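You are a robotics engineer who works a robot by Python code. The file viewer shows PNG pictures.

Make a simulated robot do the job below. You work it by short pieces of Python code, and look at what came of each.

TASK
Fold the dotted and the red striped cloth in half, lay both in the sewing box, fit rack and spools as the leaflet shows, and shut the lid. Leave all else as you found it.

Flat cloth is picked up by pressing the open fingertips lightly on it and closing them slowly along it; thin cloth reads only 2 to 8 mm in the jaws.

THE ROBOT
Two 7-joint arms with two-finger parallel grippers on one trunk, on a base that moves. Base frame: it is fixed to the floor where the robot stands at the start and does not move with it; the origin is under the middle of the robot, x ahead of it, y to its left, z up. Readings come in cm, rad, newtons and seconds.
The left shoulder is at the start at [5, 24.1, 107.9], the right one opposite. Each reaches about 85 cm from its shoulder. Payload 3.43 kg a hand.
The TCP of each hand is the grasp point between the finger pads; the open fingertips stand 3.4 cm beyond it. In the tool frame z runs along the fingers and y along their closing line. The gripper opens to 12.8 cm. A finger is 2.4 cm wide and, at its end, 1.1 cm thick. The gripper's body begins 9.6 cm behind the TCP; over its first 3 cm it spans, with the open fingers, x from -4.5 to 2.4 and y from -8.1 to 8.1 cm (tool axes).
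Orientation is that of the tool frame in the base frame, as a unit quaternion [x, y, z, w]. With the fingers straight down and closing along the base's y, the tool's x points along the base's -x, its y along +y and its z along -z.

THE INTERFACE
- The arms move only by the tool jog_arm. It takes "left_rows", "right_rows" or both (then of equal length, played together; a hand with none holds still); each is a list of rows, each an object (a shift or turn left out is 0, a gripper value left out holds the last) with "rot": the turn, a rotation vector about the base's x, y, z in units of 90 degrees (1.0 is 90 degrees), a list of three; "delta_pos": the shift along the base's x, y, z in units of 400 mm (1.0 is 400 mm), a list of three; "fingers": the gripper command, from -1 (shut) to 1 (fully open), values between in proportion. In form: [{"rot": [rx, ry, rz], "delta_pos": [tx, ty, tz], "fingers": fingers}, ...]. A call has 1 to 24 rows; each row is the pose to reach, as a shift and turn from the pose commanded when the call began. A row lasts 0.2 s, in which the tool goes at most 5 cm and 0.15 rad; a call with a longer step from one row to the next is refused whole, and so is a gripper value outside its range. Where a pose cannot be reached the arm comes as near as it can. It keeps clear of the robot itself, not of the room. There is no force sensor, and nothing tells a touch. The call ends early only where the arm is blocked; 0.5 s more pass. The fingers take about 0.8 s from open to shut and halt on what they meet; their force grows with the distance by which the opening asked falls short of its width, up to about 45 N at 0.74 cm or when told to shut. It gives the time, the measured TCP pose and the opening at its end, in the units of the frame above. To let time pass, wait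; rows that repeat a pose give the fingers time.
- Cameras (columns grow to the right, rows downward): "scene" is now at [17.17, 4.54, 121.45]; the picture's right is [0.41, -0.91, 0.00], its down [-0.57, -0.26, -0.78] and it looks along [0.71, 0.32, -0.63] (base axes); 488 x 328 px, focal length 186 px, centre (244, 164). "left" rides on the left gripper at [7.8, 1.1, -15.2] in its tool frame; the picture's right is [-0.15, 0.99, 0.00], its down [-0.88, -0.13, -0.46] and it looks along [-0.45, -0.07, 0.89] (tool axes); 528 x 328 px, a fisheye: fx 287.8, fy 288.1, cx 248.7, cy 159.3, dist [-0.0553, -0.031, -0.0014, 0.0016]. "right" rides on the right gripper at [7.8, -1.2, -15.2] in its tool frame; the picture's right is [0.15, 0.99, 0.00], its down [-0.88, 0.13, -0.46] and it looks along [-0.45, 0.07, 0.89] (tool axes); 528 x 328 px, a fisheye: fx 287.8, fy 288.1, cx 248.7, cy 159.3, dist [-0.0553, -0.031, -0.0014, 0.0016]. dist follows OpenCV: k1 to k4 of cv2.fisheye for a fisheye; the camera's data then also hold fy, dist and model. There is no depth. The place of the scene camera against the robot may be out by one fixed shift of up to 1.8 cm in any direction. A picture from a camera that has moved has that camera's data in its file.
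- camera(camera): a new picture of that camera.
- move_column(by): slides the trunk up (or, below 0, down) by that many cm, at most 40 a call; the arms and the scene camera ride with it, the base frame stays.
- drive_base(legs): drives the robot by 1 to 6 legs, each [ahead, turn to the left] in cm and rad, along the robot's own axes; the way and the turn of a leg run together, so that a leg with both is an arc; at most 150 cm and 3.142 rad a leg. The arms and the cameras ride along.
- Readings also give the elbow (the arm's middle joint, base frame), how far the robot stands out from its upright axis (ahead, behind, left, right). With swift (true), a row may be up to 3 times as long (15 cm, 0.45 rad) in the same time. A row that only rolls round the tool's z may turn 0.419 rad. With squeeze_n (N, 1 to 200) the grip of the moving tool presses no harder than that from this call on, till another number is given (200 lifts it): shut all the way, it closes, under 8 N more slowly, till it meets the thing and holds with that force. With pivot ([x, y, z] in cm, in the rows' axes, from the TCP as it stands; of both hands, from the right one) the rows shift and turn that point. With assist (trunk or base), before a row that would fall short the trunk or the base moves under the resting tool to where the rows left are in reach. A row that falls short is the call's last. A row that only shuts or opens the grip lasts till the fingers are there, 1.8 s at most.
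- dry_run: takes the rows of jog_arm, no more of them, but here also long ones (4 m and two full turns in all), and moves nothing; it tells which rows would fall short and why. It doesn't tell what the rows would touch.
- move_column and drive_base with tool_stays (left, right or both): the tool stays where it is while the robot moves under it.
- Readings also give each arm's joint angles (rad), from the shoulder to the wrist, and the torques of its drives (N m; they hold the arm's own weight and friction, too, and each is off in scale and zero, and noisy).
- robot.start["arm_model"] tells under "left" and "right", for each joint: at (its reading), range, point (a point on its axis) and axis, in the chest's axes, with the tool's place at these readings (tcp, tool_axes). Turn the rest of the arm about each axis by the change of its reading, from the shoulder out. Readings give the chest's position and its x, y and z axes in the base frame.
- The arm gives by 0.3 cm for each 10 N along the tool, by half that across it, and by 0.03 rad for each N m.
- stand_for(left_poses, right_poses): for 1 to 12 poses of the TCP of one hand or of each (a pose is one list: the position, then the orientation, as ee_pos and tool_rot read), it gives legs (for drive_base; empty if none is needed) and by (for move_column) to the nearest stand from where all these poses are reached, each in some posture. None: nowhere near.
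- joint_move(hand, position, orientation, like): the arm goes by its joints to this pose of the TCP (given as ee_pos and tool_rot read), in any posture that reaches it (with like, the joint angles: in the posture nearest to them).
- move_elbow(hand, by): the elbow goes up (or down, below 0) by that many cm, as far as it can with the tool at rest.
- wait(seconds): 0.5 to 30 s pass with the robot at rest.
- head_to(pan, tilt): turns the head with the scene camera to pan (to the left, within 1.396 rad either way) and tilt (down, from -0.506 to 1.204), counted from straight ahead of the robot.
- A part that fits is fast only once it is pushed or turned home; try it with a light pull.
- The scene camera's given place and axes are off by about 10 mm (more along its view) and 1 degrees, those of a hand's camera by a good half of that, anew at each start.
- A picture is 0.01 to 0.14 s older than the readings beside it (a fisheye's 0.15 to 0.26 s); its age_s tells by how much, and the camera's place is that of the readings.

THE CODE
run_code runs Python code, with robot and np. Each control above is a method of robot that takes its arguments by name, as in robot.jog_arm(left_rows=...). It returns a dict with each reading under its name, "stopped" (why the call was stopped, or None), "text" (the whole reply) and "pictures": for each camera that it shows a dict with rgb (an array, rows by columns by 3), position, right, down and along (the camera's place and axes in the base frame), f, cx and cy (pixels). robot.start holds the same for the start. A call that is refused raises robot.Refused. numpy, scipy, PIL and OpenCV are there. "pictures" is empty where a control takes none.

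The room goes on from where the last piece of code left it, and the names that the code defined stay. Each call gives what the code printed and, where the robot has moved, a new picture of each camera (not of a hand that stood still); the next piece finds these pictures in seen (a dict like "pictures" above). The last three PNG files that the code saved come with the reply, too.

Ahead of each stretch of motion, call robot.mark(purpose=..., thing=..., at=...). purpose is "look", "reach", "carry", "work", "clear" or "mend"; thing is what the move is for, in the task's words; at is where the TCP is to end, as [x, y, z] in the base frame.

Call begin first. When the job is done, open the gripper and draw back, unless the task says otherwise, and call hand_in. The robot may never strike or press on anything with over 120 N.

Request:
begin()

```text
The code runs in /workdir/runs/start0.
time: 0.0
left_ee_pos: [51.62, 24.14, 97.3]
left_tool_rot: [-0.001, 1.0, 0.0, 0.001]
left_opening: 12.8
left_joint angles: [1.93, 0.707, -1.705, 1.447, -1.312, 1.705, -2.4]
left_joint torques: [12.75, -1.0, 6.2, -0.57, -0.01, -0.09, 0.11]
left_elbow: [28.34, 42.69, 116.49]
right_ee_pos: [43.95, 1.32, 97.37]
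right_tool_rot: [0.0, 1.0, 0.0, 0.0]
right_opening: 12.81
right_joint angles: [1.831, 0.157, -1.491, 1.452, -1.328, 1.717, -1.819]
right_joint torques: [14.75, 1.68, 6.05, -0.5, 0.06, 0.01, 0.1]
right_elbow: [34.95, -27.1, 115.8]
trunk travel left (down, up): [-25.0, 15.1]
robot x, y, heading: [-0.32, 0.16, -0.001]
stands out: [56.4, 28.0, 49.4, 32.8]
chest position: [0.03, -0.0, 107.82]
chest axes: [[1.0, 0.0, 0.0], [0.0, 1.0, 0.0], [0.0, 0.0, 1.0]]
head pan, tilt: [0.421, 0.679]
at 0 s; pictures: scene, right, left
```

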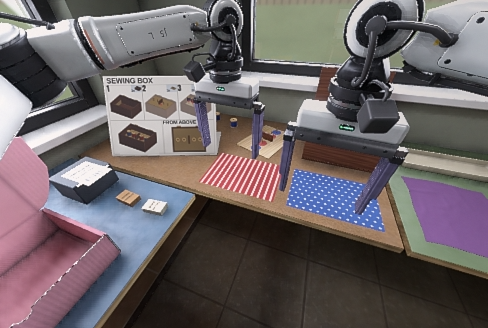

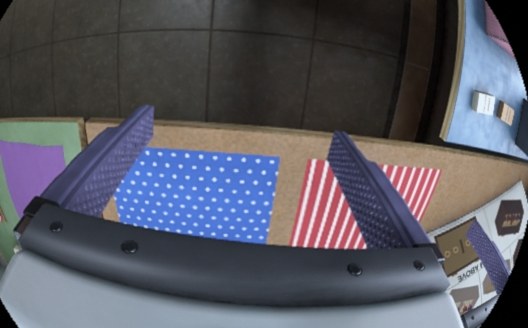

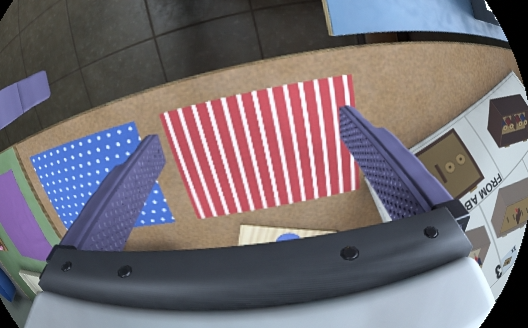

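```python
from PIL import Image
import cv2
def save(p,name,s=3,crop=None):
    a=p['rgb'] if isinstance(p,dict) else p
    if crop: a=a[crop[1]:crop[3],crop[0]:crop[2]]
    Image.fromarray(np.asarray(a)).resize((int(a.shape[1]*s),int(a.shape[0]*s)),Image.LANCZOS).save(name)
st=robot.start
print(st.keys())
for k,p in st['pictures'].items():
    print(k,{a:b for a,b in p.items() if a!='rgb'})
save(st['pictures']['scene'],'s.png')
save(st['pictures']['scene'],'s2.png',8,(95,65,295,175))
save(st['pictures']['left'],'l.png')
print(st['arm_model'])
```

```text
dict_keys(['stopped', 'text', 'time', 'left_ee_pos', 'left_tool_rot', 'left_opening', 'left_joint angles', 'left_joint torques', 'left_elbow', 'right_ee_pos', 'right_tool_rot', 'right_opening', 'right_joint angles', 'right_joint torques', 'right_elbow', 'trunk travel left (down, up)', 'robot x, y, heading', 'stands out', 'chest position', 'chest axes', 'head pan, tilt', 'pictures', 'arm_model'])
scene {'position': array([ 17.17,   4.54, 121.45]), 'right': array([ 0.408, -0.913,  0.   ]), 'down': array([-0.5738, -0.2564, -0.7779]), 'along': array([ 0.7102,  0.3173, -0.6284]), 'f': 186.0, 'cx': 244.0, 'cy': 164.0, 'age_s': 0.014}
right {'position': array([ 3.6310e+01, -4.0000e-02,  1.1256e+02]), 'right': array([-0.147 ,  0.9891,  0.0016]), 'down': array([0.8812, 0.1302, 0.4544]), 'along': array([ 0.4492,  0.0681, -0.8908]), 'f': 287.8, 'cx': 248.7, 'cy': 159.3, 'fy': 288.1, 'dist': array([-0.0553, -0.031 , -0.0014,  0.0016]), 'model': 'fisheye', 'age_s': 0.245}
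left {'position': array([ 43.84,  25.18, 112.54]), 'right': array([1.445e-01, 9.895e-01, 2.000e-04]), 'down': array([ 0.8804, -0.1287,  0.4563]), 'along': array([ 0.4516, -0.0657, -0.8898]), 'f': 287.8, 'cx': 248.7, 'cy': 159.3, 'fy': 288.1, 'dist': array([-0.0553, -0.031 , -0.0014,  0.0016]), 'model': 'fisheye', 'age_s': 0.227}
{'left': {'at': [1.93033, 0.70651, -1.70466, 1.44723, -1.31284, 1.70449, -2.40018], 'range': [[-1.15192, 2.96706], [-0.40143, 2.56563], [-2.56563, 2.56563], [0.03491, 2.51327], [-2.86234, 2.86234], [-2.00713, 2.00713], [-3.00197, 3.00197]], 'point': [[5.0, 17.67, 0.0], [5.0, 24.11, 0.0], [11.62, 30.15, 2.49], [28.37, 42.73, 8.5], [36.65, 37.79, 10.29], [51.58, 24.16, 13.02], [51.59, 24.16, 7.52]], 'axis': [[0.0, -1.0, 0.0], [-0.3519, 0.0, 0.9361], [-0.712, -0.6491, -0.2677], [0.2677, 0.1015, -0.9582], [-0.7319, 0.6681, -0.1337], [0.6742, 0.7386, 0.0002], [-0.0004, 0.0001, 1.0]], 'slides': [False, False, False, False, False, False, False], 'tcp': [51.59, 24.16, -10.58], 'tool_axes': [[-1.0, -0.0015, -0.0004], [-0.0015, 1.0, -0.0001], [0.0004, -0.0001, -1.0]]}, 'right': {'at': [1.83102, 0.15795, -1.49086, 1.45229, -1.32732, 1.71758, -1.81828], 'range': [[-1.15192, 2.96706], [-0.40143, 2.56563], [-2.56563, 2.56563], [0.03491, 2.51327], [-2.86234, 2.86234], [-2.00713, 2.00713], [-3.00197, 3.00197]], 'point': [[5.0, -17.68, 0.0], [5.0, -24.12, 0.0], [13.87, -25.58, 2.36], [34.85, -27.02, 8.11], [39.04, -18.36, 10.0], [44.0, 1.2, 12.99], [44.0, 1.2, 7.49]], 'axis': [[0.0, -1.0, 0.0], [0.2573, 0.0, -0.9663], [0.9543, -0.1573, 0.2541], [-0.2687, -0.0789, 0.96], [0.2429, 0.9589, 0.1468], [-0.9694, 0.2456, 0.0], [0.0002, 0.0006, -1.0]], 'slides': [False, False, False, False, False, False, False], 'tcp': [44.0, 1.21, -10.61], 'tool_axes': [[-1.0, 0.0006, -0.0002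], [0.0006, 1.0, 0.0006], [0.0002, 0.0006, -1.0]]}}
at 0 s; pictures: s.png, s2.png, l.png
```

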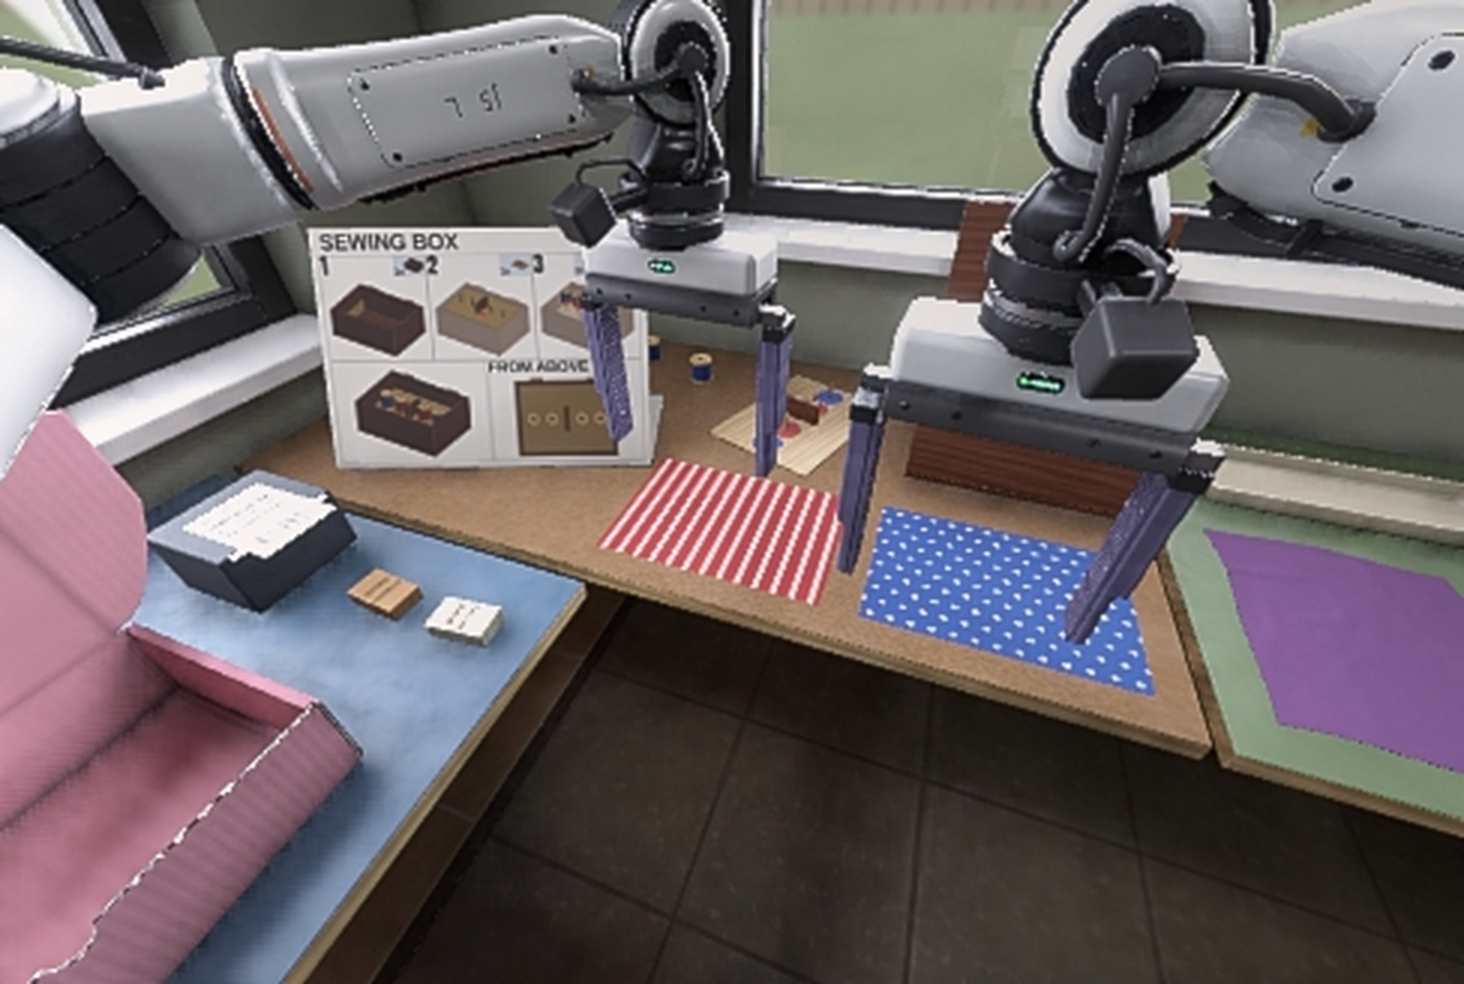

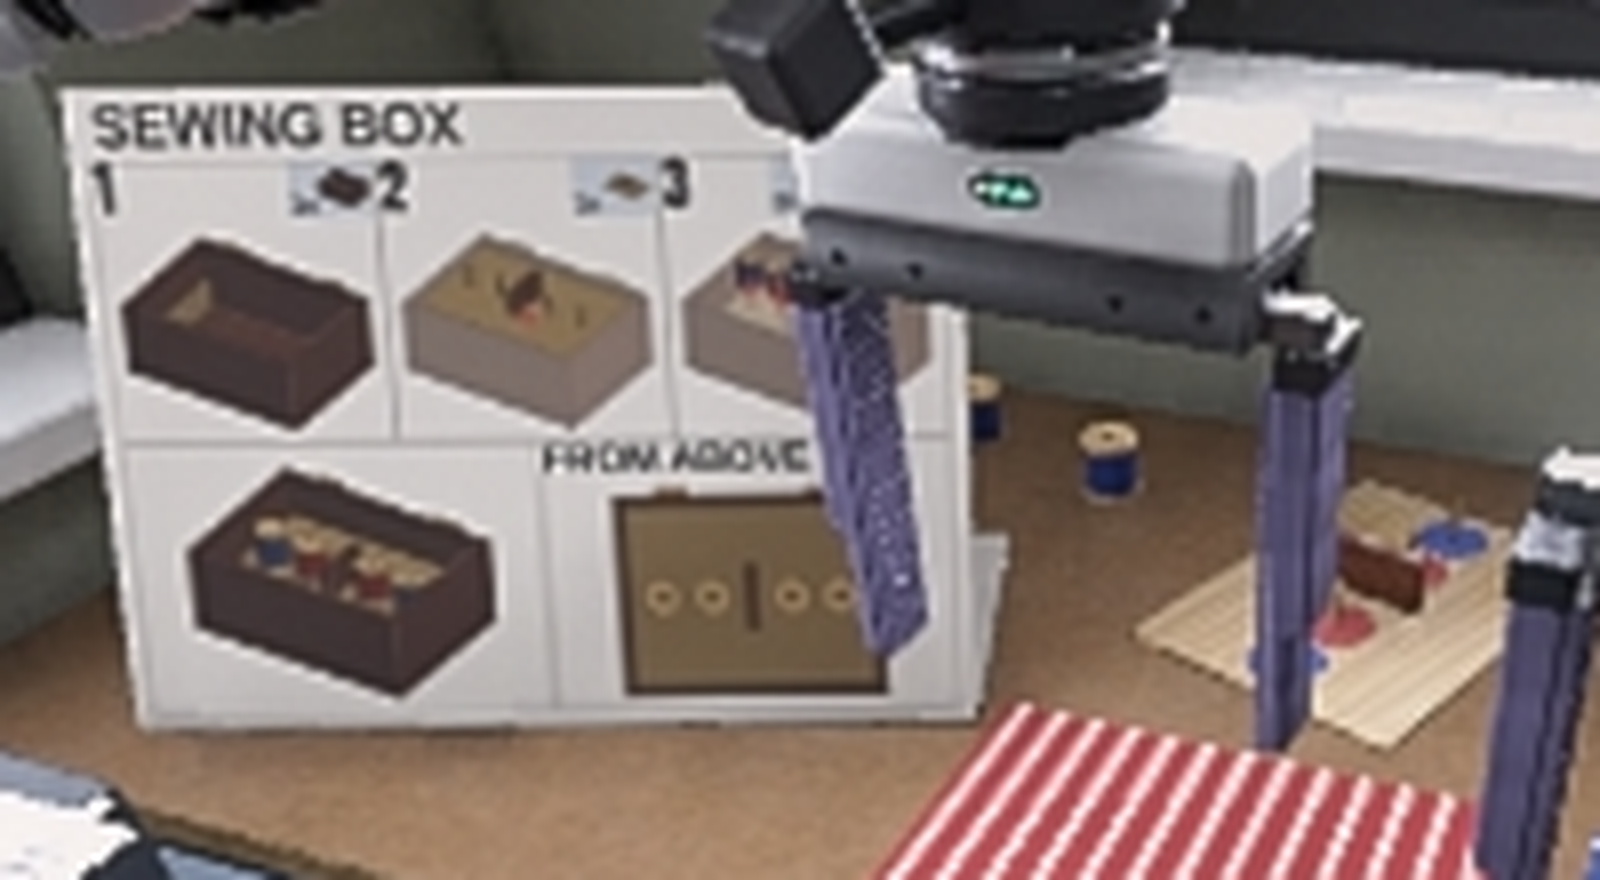

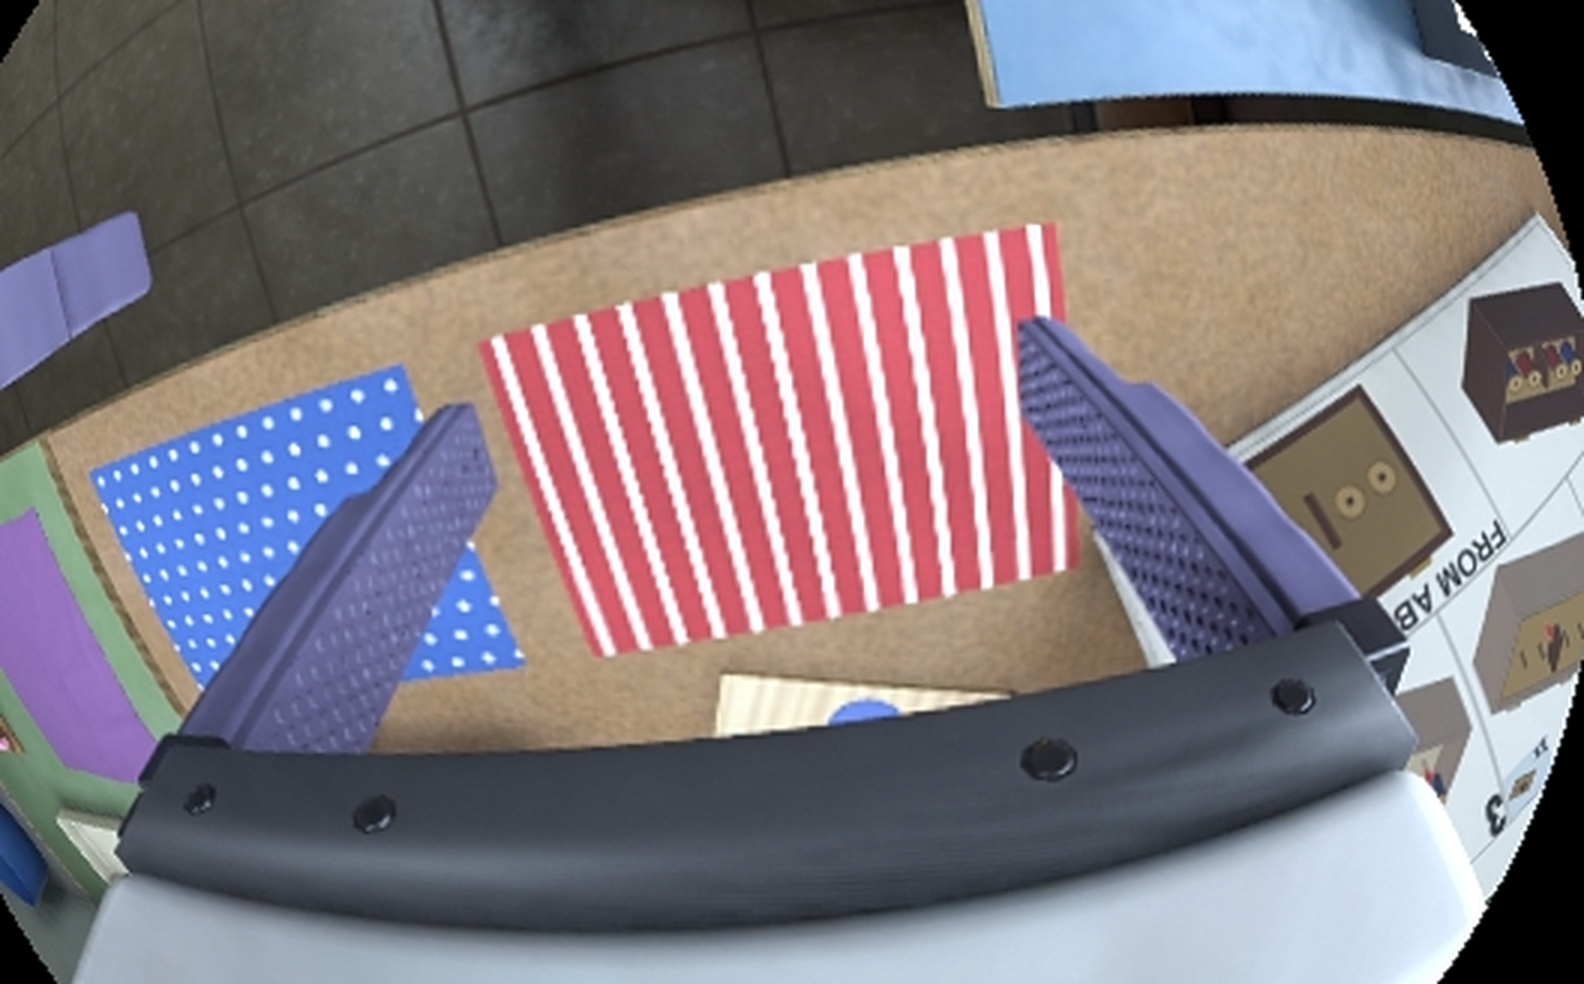

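```python
from scipy.spatial.transform import Rotation as R
from scipy.optimize import least_squares
np.set_printoptions(precision=2,suppress=True,linewidth=150)
def ray(p,u,v):
    if p.get('model')=='fisheye':
        K=np.array([[p['f'],0,p['cx']],[0,p['fy'],p['cy']],[0,0,1]])
        x,y=cv2.fisheye.undistortPoints(np.array([[[u,v]]],float),K,np.array(p['dist'],float))[0,0]
    else:
        x,y=(u-p['cx'])/p['f'],(v-p['cy'])/p['f']
    d=np.array(p['right'])*x+np.array(p['down'])*y+np.array(p['along'])
    return np.array(p['position'],float),d/np.linalg.norm(d)
def proj(p,X):
    d=np.asarray(X,float)-p['position']
    x,y,z=d@p['right'],d@p['down'],d@p['along']
    if p.get('model')=='fisheye':
        r=np.hypot(x,y); th=np.arctan2(r,z); k=p['dist']
        td=th*(1+k[0]*th**2+k[1]*th**4+k[2]*th**6+k[3]*th**8)
        return np.stack([p['cx']+p['f']*td*x/(r+1e-12),p['cy']+p['fy']*td*y/(r+1e-12)],-1)
    return np.stack([p['cx']+p['f']*x/z,p['cy']+p['f']*y/z],-1)
def onz(p,u,v,z):
    o,d=ray(p,u,v); return o+d*(z-o[2])/d[2]
def tri(obs):
    A=np.zeros((3,3));b=np.zeros(3)
    for p,u,v in obs:
        o,d=ray(p,u,v);M=np.eye(3)-np.outer(d,d);A+=M;b+=M@o
    X=np.linalg.solve(A,b)
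    return X,[np.round(proj(p,X)-[u,v],1) for p,u,v in obs]
P0=st['pictures'];S,L,Rr=P0['scene'],P0['left'],P0['right']
def q(x,y,s=3): return ((x+.5)/s-.5,(y+.5)/s-.5)
print('red near-left',tri([(S,*q(598,545)),(L,*q(1056,223)),(Rr,441,169)]))
print('red near-right',tri([(S,*q(820,604)),(L,*q(479,343)),(Rr,307,158)]))
print('red far-left',tri([(S,*q(662,458)),(L,*q(1078,568))]))
print('blue near-left',tri([(S,*q(859,614)),(L,*q(403,363)),(Rr,280,157)]))
print('blue near-right',tri([(S,*q(1155,695)),(L,*q(90,471))]))
print('blue far-left',tri([(S,*q(883,506)),(L,*q(525,665))]))
print('hand L',tri([(L,*q(479,343)),(Rr,307,158)]),tri([(L,*q(403,363)),(Rr,280,157)]),tri([(L,*q(1056,223)),(Rr,441,169)]))
save(Rr,'r.png')
```

```text
red near-left (array([51.67, 37.09, 77.06]), [array([-1.4,  1.6]), array([-3.6,  1.9]), array([1.4, 2.9])])
red near-right (array([53.47, 11.32, 77.11]), [array([-0.3,  2.7]), array([-2.3,  1.4]), array([2.8, 4.8])])
red far-left (array([69.  , 38.38, 78.02]), [array([-0.6,  0.2]), array([-1. ,  1.1])])
blue near-left (array([53.68,  7.4 , 77.35]), [array([-0.1,  2.7]), array([-2.2,  1.7]), array([3. , 4.3])])
blue near-right (array([ 55.55, -17.45,  77.76]), [array([-1.4,  1.3]), array([-1. ,  2.2])])
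blue far-left (array([70.99,  9.09, 77.98]), [array([-0.6,  0.6]), array([-0.7,  1.6])])
hand L (array([53.63, 11.17, 75.59]), [array([ 0.1, -0.9]), array([-0.4,  0.8])]) (array([53.84,  7.13, 75.91]), [array([ 0.1, -0.4]), array([-0.2,  0.4])]) (array([51.89, 38.26, 75.22]), [array([-0. ,  0.3]), array([ 0.1, -0.2])])
at 0 s; pictures: r.png
```

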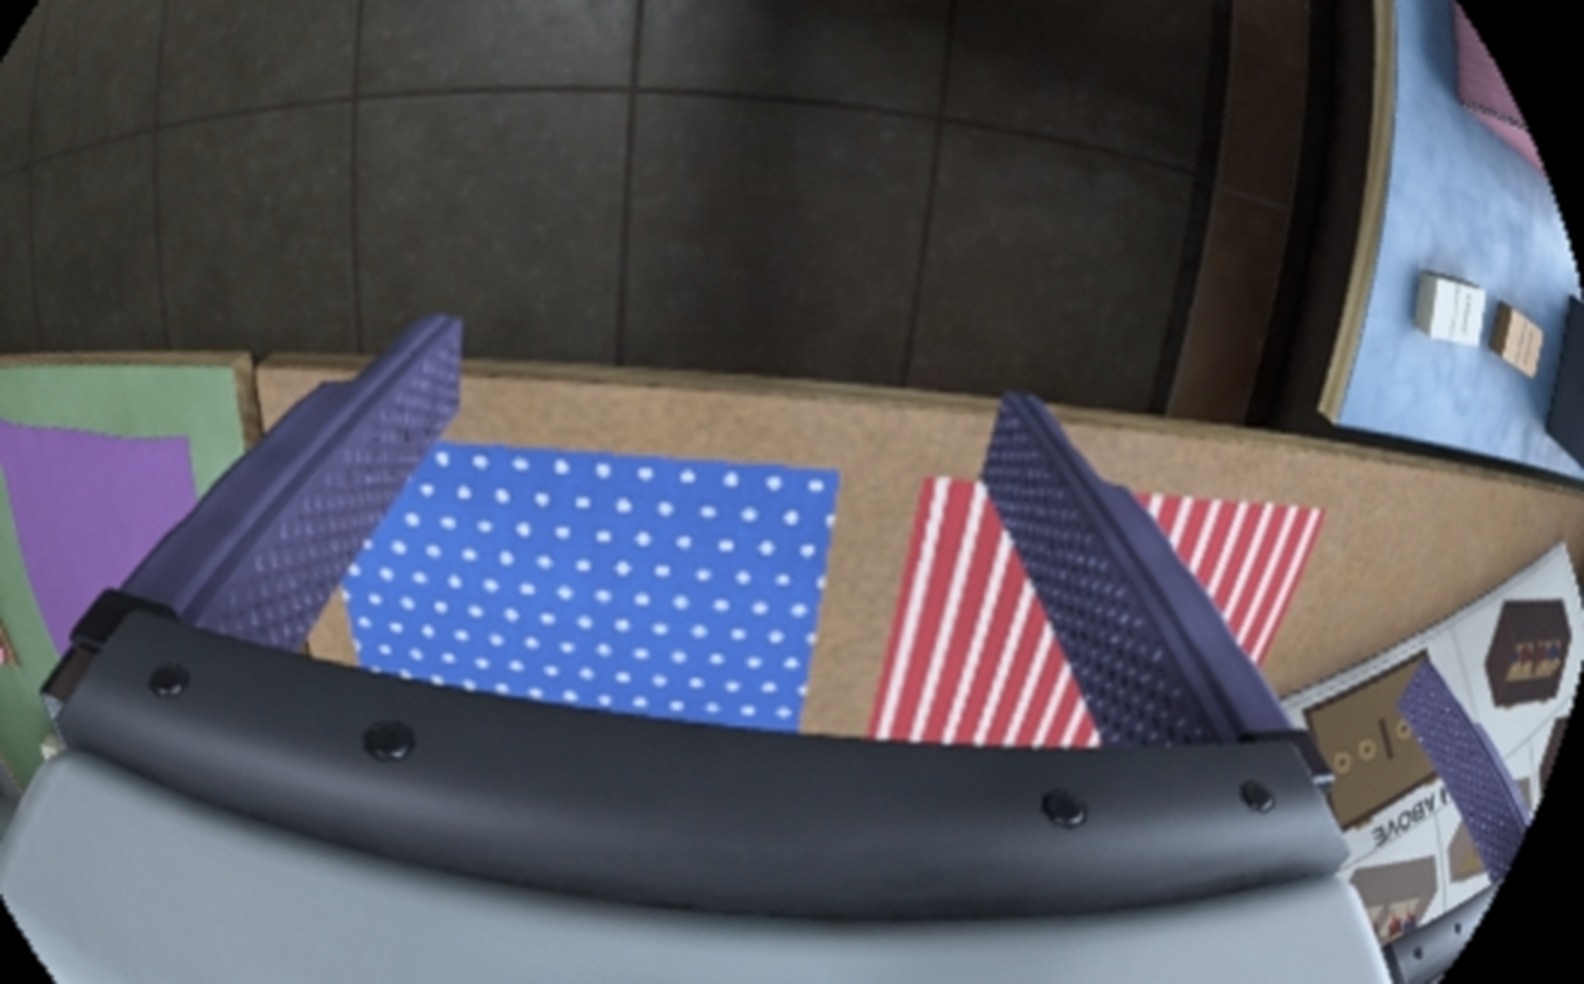

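```python
Z=75.6
for n,(x,y) in dict(rn_l=(598,545),rn_r=(820,604),rf_l=(662,458),bn_l=(859,614),bn_r=(1155,695),bf_l=(883,506),tab_r=(1212,745),tab_l=(240,468),blue_tab=(585,585),blue_tab2=(285,980),box_l=(907,476),box_r=(1115,516),rack1=(710,433),rack2=(805,474),rack3=(798,377),spool1=(701,381),spool2=(652,361),leaf_r=(652,466),leaf_l=(336,468),back=(760,350)).items():
    print(n,onz(S,*q(x,y),Z+1.5))
for n,(x,y) in dict(rn_l=(1056,223),rn_r=(479,343),rf_l=(1078,568),rf_r=(597,658),bn_l=(403,363),bn_r=(90,471),bf_l=(525,665),rack=(722,674),rack2=(1014,692),bt=(990,107),e1=(500,245),e2=(1100,143),e3=(50,437)).items():
    print('L',n,onz(L,*q(x,y),Z))
```

```text
rn_l [52.48 37.08 77.1 ]
rn_r [54.53 11.56 77.1 ]
rf_l [70.29 38.94 77.1 ]
bn_l [54.89  7.63 77.1 ]
bn_r [ 56.7  -18.17  77.1 ]
bf_l [72.49  9.06 77.1 ]
tab_r [ 53.44 -21.82  77.1 ]
tab_l [45.22 89.38 77.1 ]
blue_tab [46.91 34.85 77.1 ]
blue_tab2 [13.16 32.58 77.1 ]
box_l [79.87  7.5  77.1 ]
box_r [ 82.03 -16.83  77.1 ]
rack1 [78.64 35.68 77.1 ]
rack2 [74.82 19.88 77.1 ]
rack3 [100.51  29.65  77.1 ]
spool1 [92.48 44.09 77.1 ]
spool2 [95.69 55.49 77.1 ]
leaf_r [68.12 39.24 77.1 ]
leaf_l [50.47 77.64 77.1 ]
back [107.82  39.56  77.1 ]
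L rn_l [51.76 38.14 75.6 ]
L rn_r [53.75 11.12 75.6 ]
L rf_l [70.58 39.48 75.6 ]
L rf_r [72.44 12.58 75.6 ]
L bn_l [53.98  6.95 75.6 ]
L bn_r [ 55.89 -19.45  75.6 ]
L bf_l [72.53  8.23 75.6 ]
L rack [74.45 19.31 75.6 ]
L rack2 [78.92 36.07 75.6 ]
L bt [46.24 35.46 75.6 ]
L e1 [49.39 13.23 75.6 ]
L e2 [48.07 40.65 75.6 ]
L e3 [ 52.8  -22.92  75.6 ]
at 0 s; pictures: none, as the robot has not moved
```

```python
from scipy.spatial.transform import Slerp
last=dict(st)
cmd={h:[np.array(st[h+'_ee_pos'],float),R.from_quat(st[h+'_tool_rot'])] for h in('left','right')}
def upd(r):
    global last
    last=r
    return r
def show(r=None):
    r=r or last
    print('t',r['time'],'stopped',r['stopped'],'base',r['robot x, y, heading'],'chest',r['chest position'])
    for h in('left','right'):
        Rm=R.from_quat(r[h+'_tool_rot']).as_matrix()
        print(h,r[h+'_ee_pos'],'z',Rm[:,2],'y',Rm[:,1],'open',r[h+'_opening'],'q',r[h+'_joint angles'],'elb',r[h+'_elbow'],'tq',r[h+'_joint torques'])
DOWN=R.from_quat([0,1,0,0])
def ori(yaw=0,tilt=0,tdir=0):
    # yaw deg about z from start orientation; fingers then tilted by tilt deg toward azimuth tdir
    ax=np.array([np.sin(np.radians(tdir)),-np.cos(np.radians(tdir)),0])
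    return R.from_rotvec(ax*np.radians(tilt))*R.from_euler('z',yaw,degrees=True)*DOWN
def fg(cm): return float(np.clip(cm/12.8*2-1,-1,1))
def pose(h): return np.array(last[h+'_ee_pos'],float),R.from_quat(last[h+'_tool_rot'])
def mkrows(h,pts,p0=None,R0=None):
    if p0 is None: p0,R0=cmd[h]
    rows=[]
    for p,Rt,g in pts:
        d={'delta_pos':((np.array(p)-p0)/40).tolist(),'rot':((Rt*R0.inv()).as_rotvec()/(np.pi/2)).tolist()}
        if g is not None: d['fingers']=fg(g)
        rows.append(d)
    return rows
def seg(a,b,n=None,step=4.0,rstep=0.13,g=None,g0=None):
    (p0,R0),(p1,R1)=a,b
    p0=np.array(p0,float);p1=np.array(p1,float)
    rv=(R1*R0.inv()).as_rotvec()
    if n is None: n=max(1,int(np.ceil(max(np.linalg.norm(p1-p0)/step,np.linalg.norm(rv)/rstep))))
    return [(p0+(p1-p0)*t,R.from_rotvec(rv*t)*R0,(g if g0 is None else g0+(g-g0)*t)) for t in np.arange(1,n+1)/n]
def run(left=None,right=None,**kw):
    n=max(len(left or []),len(right or []))
    plan={h:list(v)+[v[-1]]*(n-len(v)) for h,v in(('left',left),('right',right)) if v}
    k=int(np.ceil(n/24)); m=int(np.ceil(n/k))
    for i in range(0,n,m):
        a={h+'_rows':mkrows(h,v[i:i+m]) for h,v in plan.items()}
        r=upd(robot.jog_arm(**a,**kw))
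        for h,v in plan.items():
            e=v[i:i+m][-1]; cmd[h]=[np.array(e[0],float),e[1]]
        if r['stopped']:
            print('STOPPED',r['stopped']); print(r['text'])
            for h in plan: cmd[h]=list(pose(h))
            return r
    return r
def sync():
    for h in cmd: cmd[h]=list(pose(h))
robot.mark(purpose='reach',thing='dotted cloth',at=[46,-20,97])
r=run(right=seg(cmd['right'],([46,-20,97],ori(4))))
print(r['text'])
robot.mark(purpose='look',thing='sewing box',at=[46,-20,97])
r=upd(robot.head_to(pan=0.1,tilt=0.9));show()
p=robot.camera(camera='scene')['pictures']['scene'];S1=p
save(p,'s.png')
```

```text
time: 1.7
left_ee_pos: [51.63, 24.16, 97.31]
left_tool_rot: [-0.001, 1.0, 0.0, 0.001]
left_opening: 12.8
left_joint angles: [1.934, 0.705, -1.703, 1.443, -1.311, 1.709, -2.402]
left_joint torques: [12.49, -1.39, 5.62, -1.22, -0.1, -0.13, 0.11]
left_elbow: [28.36, 42.8, 116.0]
right_ee_pos: [46.08, -20.25, 96.81]
right_tool_rot: [-0.034, 0.999, 0.003, -0.001]
right_opening: 12.81
right_joint angles: [1.806, 0.744, -1.482, 1.702, -1.358, 1.785, -2.22]
right_joint torques: [13.81, -0.35, 6.08, -0.08, -0.03, 0.13, 0.15]
right_elbow: [28.43, -43.44, 113.41]
right joints allow a turn about the tool's z of: [5.236, -0.698]
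trunk travel left (down, up): [-25.0, 15.1]
robot x, y, heading: [-0.32, 0.16, -0.001]
stands out: [56.4, 28.0, 49.3, 50.0]
chest position: [0.01, 0.04, 107.59]
chest axes: [[1.0, 0.0001, -0.0001], [-0.0001, 1.0, -0.0002], [0.0001, 0.0002, 1.0]]
head pan, tilt: [0.421, 0.679]
t 2.9 stopped None base [-0.32, 0.16, -0.001] chest [0.0, 0.02, 107.59]
left [51.62, 24.13, 97.3] z [ 0.  0. -1.] y [-0.  1. -0.] open 12.8 q [1.934, 0.705, -1.703, 1.443, -1.311, 1.709, -2.402] elb [28.36, 42.8, 116.0] tq [13.08, -0.69, 6.16, -1.0, -0.01, -0.06, 0.12]
right [46.06, -20.23, 96.82] z [-0.  0. -1.] y [-0.07  1.    0.  ] open 12.81 q [1.808, 0.742, -1.484, 1.702, -1.358, 1.787, -2.217] elb [28.43, -43.44, 113.41] tq [13.62, -0.41, 6.35, -0.18, 0.04, 0.0, 0.08]
at 3 s; pictures: scene, right, s.png
```

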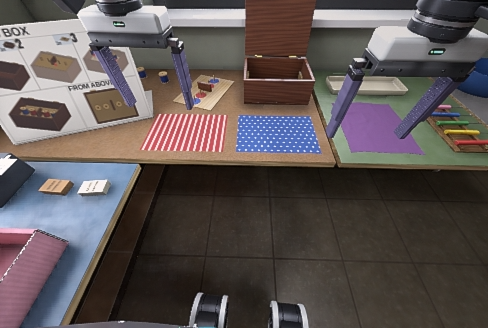

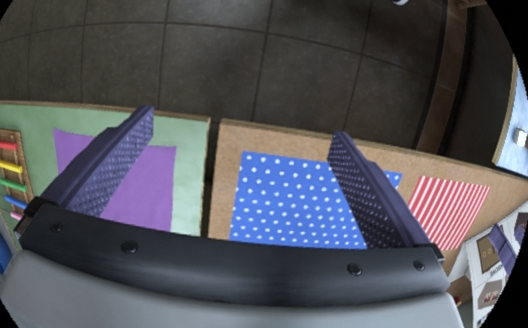

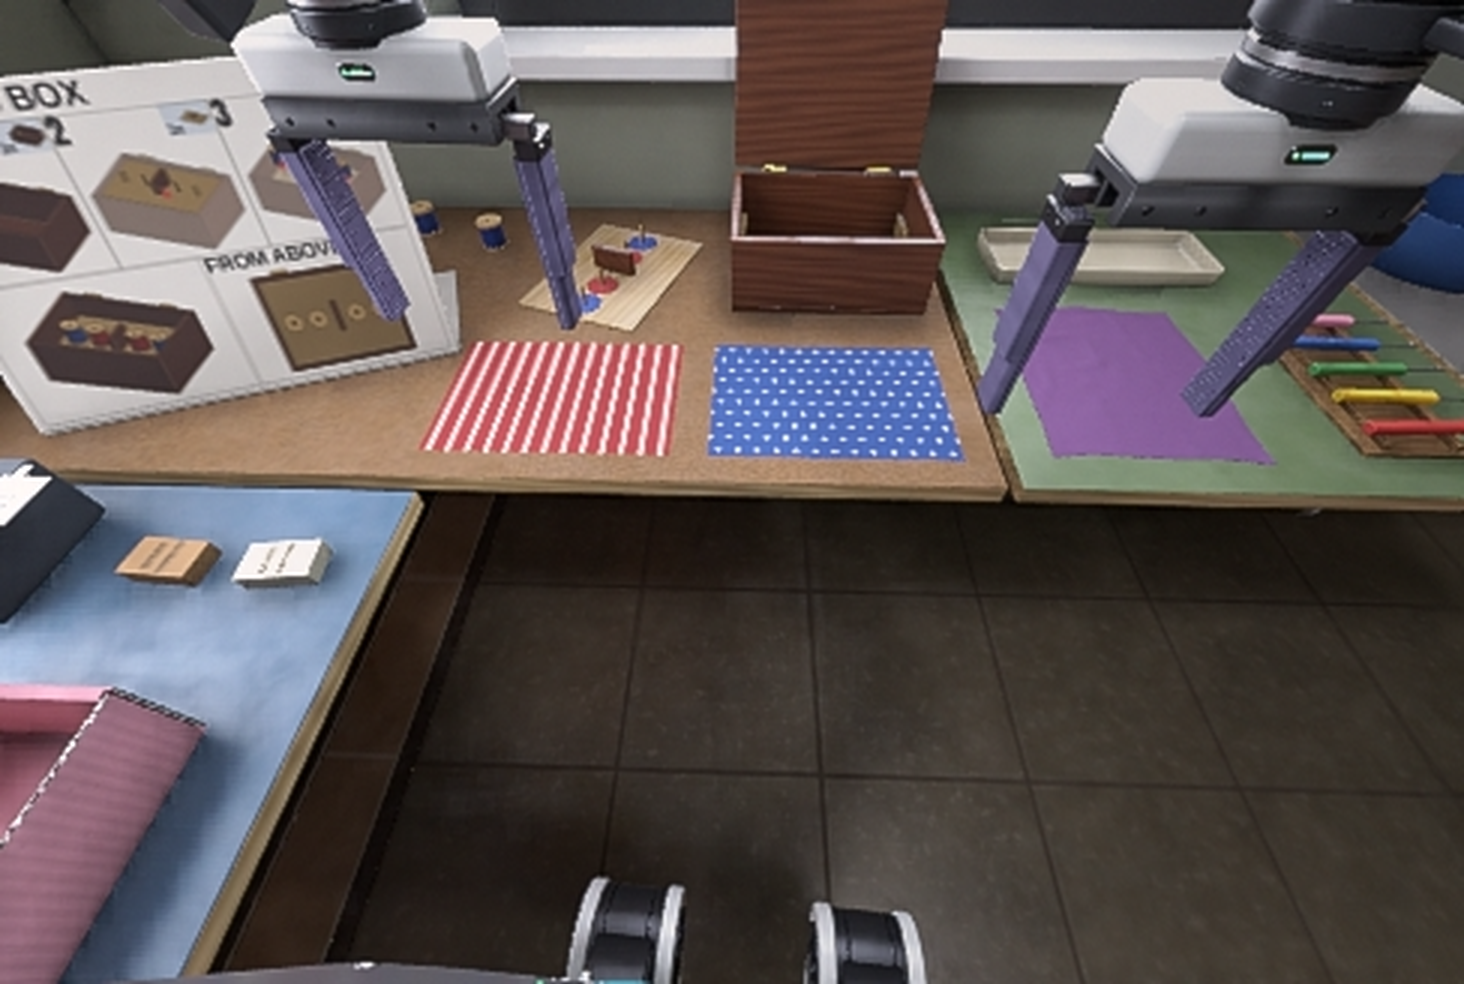

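```python
R1=seen['right']
save(S1,'a.png',9,(170,0,330,115))
save(S1,'b.png',9,(0,15,175,150))
print({k:v for k,v in S1.items() if k!='rgb'})
# stereo with right cam
for n,a,b in [('bn_l',(280,157),(403,173))]:
    print(n,tri([(Rr,*a),(R1,*b)]))
save(R1,'r.png')
```

```text
{'position': array([ 16.55,   0.96, 118.92]), 'right': array([ 0.1 , -0.99,  0.  ]), 'down': array([-0.78, -0.08, -0.62]), 'along': array([ 0.62,  0.06, -0.78]), 'f': 186.0, 'cx': 244.0, 'cy': 164.0, 'age_s': 0.047}
bn_l (array([53.33,  6.99, 76.57]), [array([ 0. , -0.9]), array([-0.1,  0.7])])
at 3 s; pictures: a.png, b.png, r.png
```

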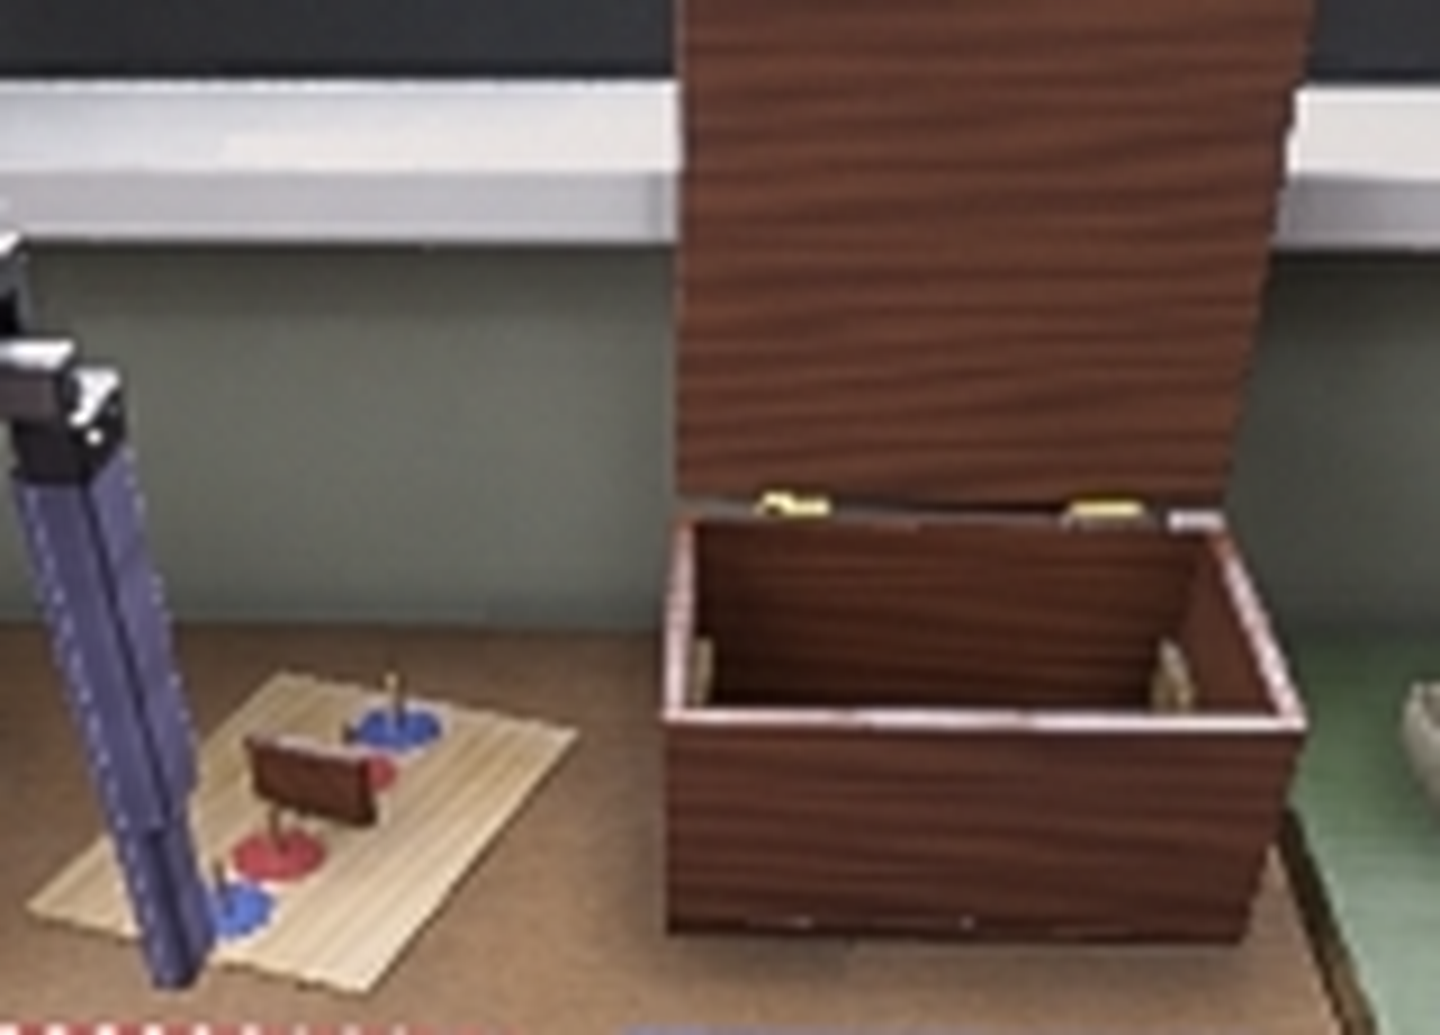

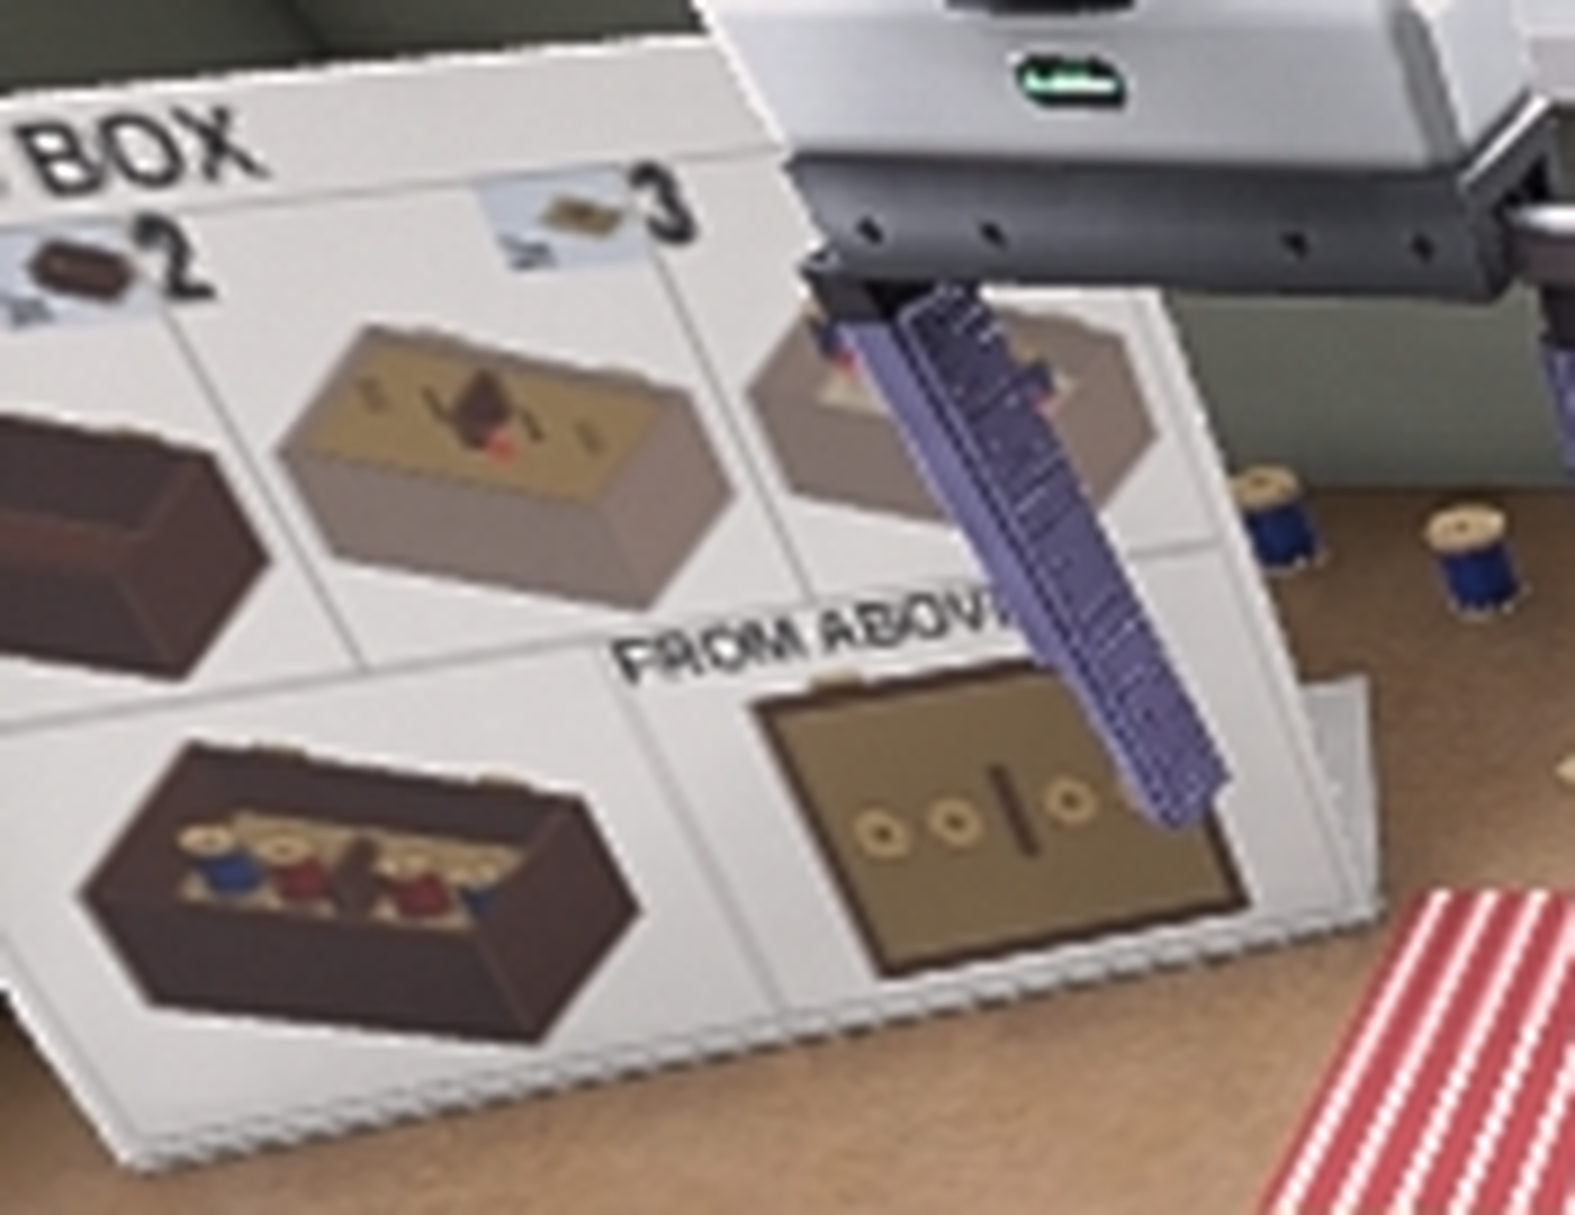

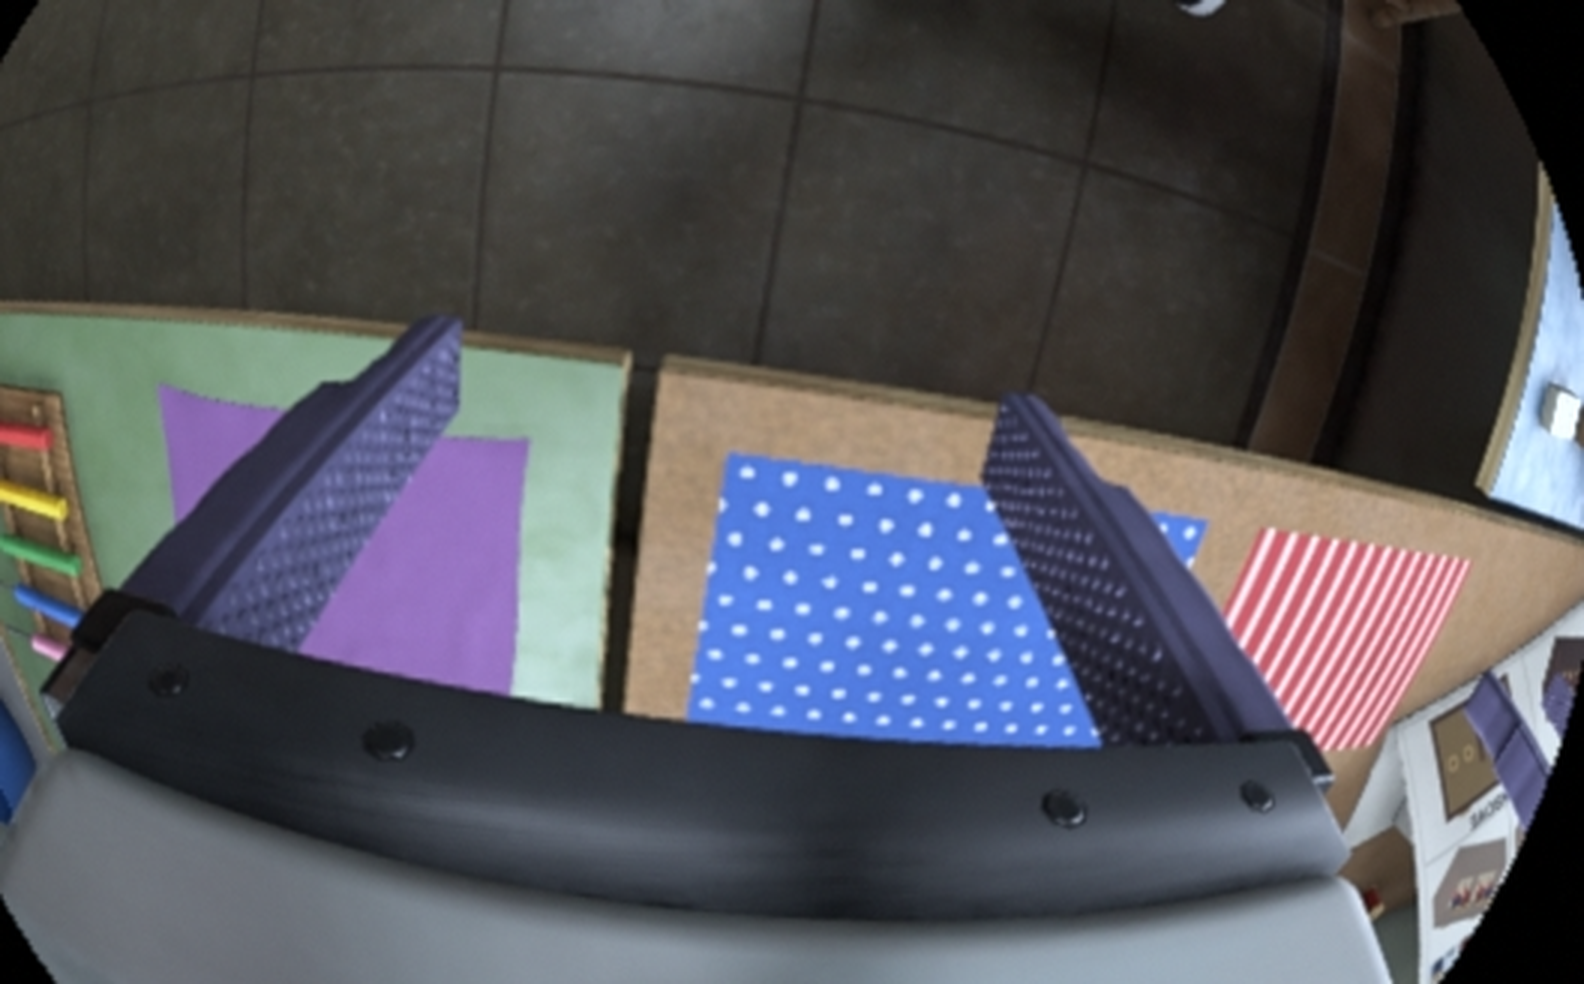

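```python
PIC={'S0':('scene',S),'S1':('scene',S1),'L0':('left',L),'R0':('right',Rr),'R1':('right',R1)}
OBS=[]  # (pic, name, u, v)
def ob(pic,d,s=3,o=(0,0)):
    for n,(x,y) in d.items(): OBS.append((pic,n,(x+.5)/s-.5+o[0],(y+.5)/s-.5+o[1]))
ob('S0',dict(rnl=(598,545),rnr=(820,604),rfl=(662,458),bnl=(859,614),bnr=(1155,695),bfl=(883,506),k1=(710,433),k2=(805,474),k3=(798,377)))
ob('S1',dict(rnl=(420,449),rnr=(668,455),rfl=(475,342),rfr=(683,345),bnl=(707,455),bnr=(965,461),bfl=(715,345),bfr=(932,347),k1=(519,303),k2=(632,331),k3=(603,224),k4=(702,244)))
ob('L0',dict(rnl=(1056,223),rnr=(479,343),rfl=(1078,568),rfr=(597,658),bnl=(403,363),bnr=(90,471),bfl=(525,665),k2=(722,674)))
ob('R0',dict(rnl=(1326,509),rnr=(923,476),bnl=(840,470)))
ob('R1',dict(rnl=(1471,559),rnr=(1261,527),bnl=(1208,520),bnr=(727,453)))
ERR={'scene':np.zeros(9),'left':np.zeros(9),'right':np.zeros(9)}
def fix(p,cam,e=None):
    e=ERR[cam] if e is None else e
    M=np.stack([p['right'],p['down'],p['along']],1)
    M2=M@R.from_rotvec(e[3:6]).as_matrix()
    o=dict(p);o['position']=np.array(p['position'])+M@e[:3]+(e[6:9] if cam=='scene' else 0)
    o['right'],o['down'],o['along']=M2.T
    return o
ONTAB={n:0.2 for n in 'rnl rnr rfl rfr bnl bnr bfl bfr'.split()}
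PTS={};ZT=75.6
def bundle(extra=None,verbose=True):
    global ZT
    names=sorted({n for _,n,_,_ in OBS if n in ONTAB or sum(o[1]==n for o in OBS)>1})
    obs=[o for o in OBS if o[1] in names]
    X0=[]
    for n in names:
        oo=[(fix(PIC[p][1],PIC[p][0]),u,v) for p,m,u,v in obs if m==n]
        X0.append(PTS[n] if n in PTS else (onz(*oo[0],ZT) if n in ONTAB or len(oo)<2 else tri(oo)[0]))
    cams=['scene','left','right']
    x0=np.concatenate([ERR[c] for c in cams]+[[ZT]]+X0)
    def f(x,rep=False):
        E={c:x[9*i:9*i+9] for i,c in enumerate(cams)};zt=x[27];X=dict(zip(names,x[28:].reshape(-1,3)))
        F={k:fix(p,c,E[c]) for k,(c,p) in PIC.items()}
        r=[(proj(F[p],X[n])-[u,v])/0.5 for p,n,u,v in obs]
        if rep: return E,zt,X,r
        r=list(np.concatenate(r))
        r+=list(E['scene']/np.array([.6,.6,1,.012,.012,.012,.8,.8,.8]))
        for c in cams[1:]: r+=list(E[c]/np.array([.35,.35,.5,.007,.007,.007,.01,.01,.01]))
        r+=[(X[n][2]-zt-h)/0.05 for n,h in ONTAB.items() if n in X]
        if extra: r+=list(extra(E,zt,X))
        return np.array(r)
    s=least_squares(f,x0,loss='soft_l1',f_scale=2)
    E,ZT,X,r=f(s.x,True);ERR.update({c:E[c].copy() for c in cams});PTS.update(X)
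    if verbose:
        print('ZT',ZT,'rms px',np.sqrt(np.mean(np.square(r)))*.5)
        for c in cams: print(c,ERR[c][:3],np.degrees(ERR[c][3:6]),ERR[c][6:])
        for n in names: print(n,X[n])
        print('bad',[(o[0],o[1],np.round(e*.5,1)) for o,e in zip(obs,r) if np.linalg.norm(e)>2.4])
bundle()
F=lambda k: fix(PIC[k][1],PIC[k][0])
def qq(x,y,s,o): return ((x+.5)/s-.5+o[0],(y+.5)/s-.5+o[1])
s1=F('S1')
bl=onz(s1,*qq(668,940,9,(170,0)),ZT);br=onz(s1,*qq(1243,945,9,(170,0)),ZT);print('box bottom',bl,br,np.linalg.norm(bl-br))
for z in (85,86,87,88):
    print(z,[onz(s1,*qq(x,y,9,(170,0)),z) for x,y in[(663,724),(1307,730),(675,510),(1228,514)]])
print('knee',tri([(s1,*q(605,878)),(F('R1'),*q(1210,15))]))
```

```text
ZT 76.49318908133655 rms px 0.2508124776661794
scene [-0.26  0.16 -1.33] [-0.24  0.17  0.63] [-0.46 -0.34 -0.15]
left [-0.01  0.02  0.07] [ 0.04 -0.77  0.31] [-0. -0.  0.]
right [-0.04  0.08 -0.05] [-0.13  0.12  0.33] [-0. -0. -0.]
bfl [71.48  8.13 76.71]
bfr [ 73.54 -18.32  76.69]
bnl [53.5   7.01 76.7 ]
bnr [ 55.09 -19.2   76.68]
k1 [74.71 33.5  79.18]
k2 [72.89 18.93 77.33]
k3 [91.36 26.25 81.33]
rfl [69.73 38.35 76.69]
rfr [71.43 12.3  76.69]
rnl [51.64 37.23 76.69]
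rnr [53.25 11.07 76.69]
bad []
box bottom [78.87  6.82 76.49] [ 80.6  -18.24  76.49] 25.11908297549813
85 [array([81.24,  7.19, 85.  ]), array([ 82.89, -18.85,  85.  ]), array([101.54,   8.49,  85.  ]), array([103.18, -18.  ,  85.  ])]
86 [array([79.34,  7.01, 86.  ]), array([ 80.94, -18.28,  86.  ]), array([99.05,  8.27, 86.  ]), array([100.65, -17.45,  86.  ])]
87 [array([77.43,  6.82, 87.  ]), array([ 78.99, -17.72,  87.  ]), array([96.56,  8.05, 87.  ]), array([ 98.11, -16.91,  87.  ])]
88 [array([75.53,  6.64, 88.  ]), array([ 77.03, -17.15,  88.  ]), array([94.07,  7.83, 88.  ]), array([ 95.57, -16.37,  88.  ])]
knee (array([18.79, 16.39, 42.55]), [array([-0.6, -1.2]), array([-0.7, -1.3])])
at 3 s; pictures: none, as the robot has not moved
```

```python
robot.mark(purpose='reach',thing='dotted cloth',at=[64,-20,97])
r=upd(robot.drive_base(legs=[[18,0]]));show();sync()
print(r['stands out'])
def cam(c):
    return robot.camera(camera=c)['pictures'][c]
def snap(tag,cs=('scene','left','right')):
    for c in cs: PIC[c[0].upper()+tag]=(c,cam(c))
snap('2')
save(PIC['S2'][1],'s.png');save(PIC['R2'][1],'r.png');save(PIC['L2'][1],'l.png')
```

```text
t 4.7 stopped None base [18.03, 0.31, 0.002] chest [17.94, 0.08, 107.56]
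left [69.62, 23.96, 97.23] z [ 0.  0. -1.] y [0. 1. 0.] open 12.8 q [1.934, 0.705, -1.703, 1.443, -1.311, 1.709, -2.402] elb [46.48, 42.85, 116.4] tq [12.86, -0.33, 6.1, -0.6, -0.05, -0.06, 0.03]
right [63.92, -20.28, 96.94] z [-0.  0. -1.] y [-0.07  1.    0.  ] open 12.81 q [1.806, 0.74, -1.484, 1.702, -1.358, 1.787, -2.217] elb [46.46, -43.55, 113.56] tq [13.82, 0.26, 6.35, -0.21, 0.04, 0.0, 0.09]
[56.4, 28.0, 49.3, 50.0]
at 5 s; pictures: scene, right, left, s.png, r.png, l.png
```

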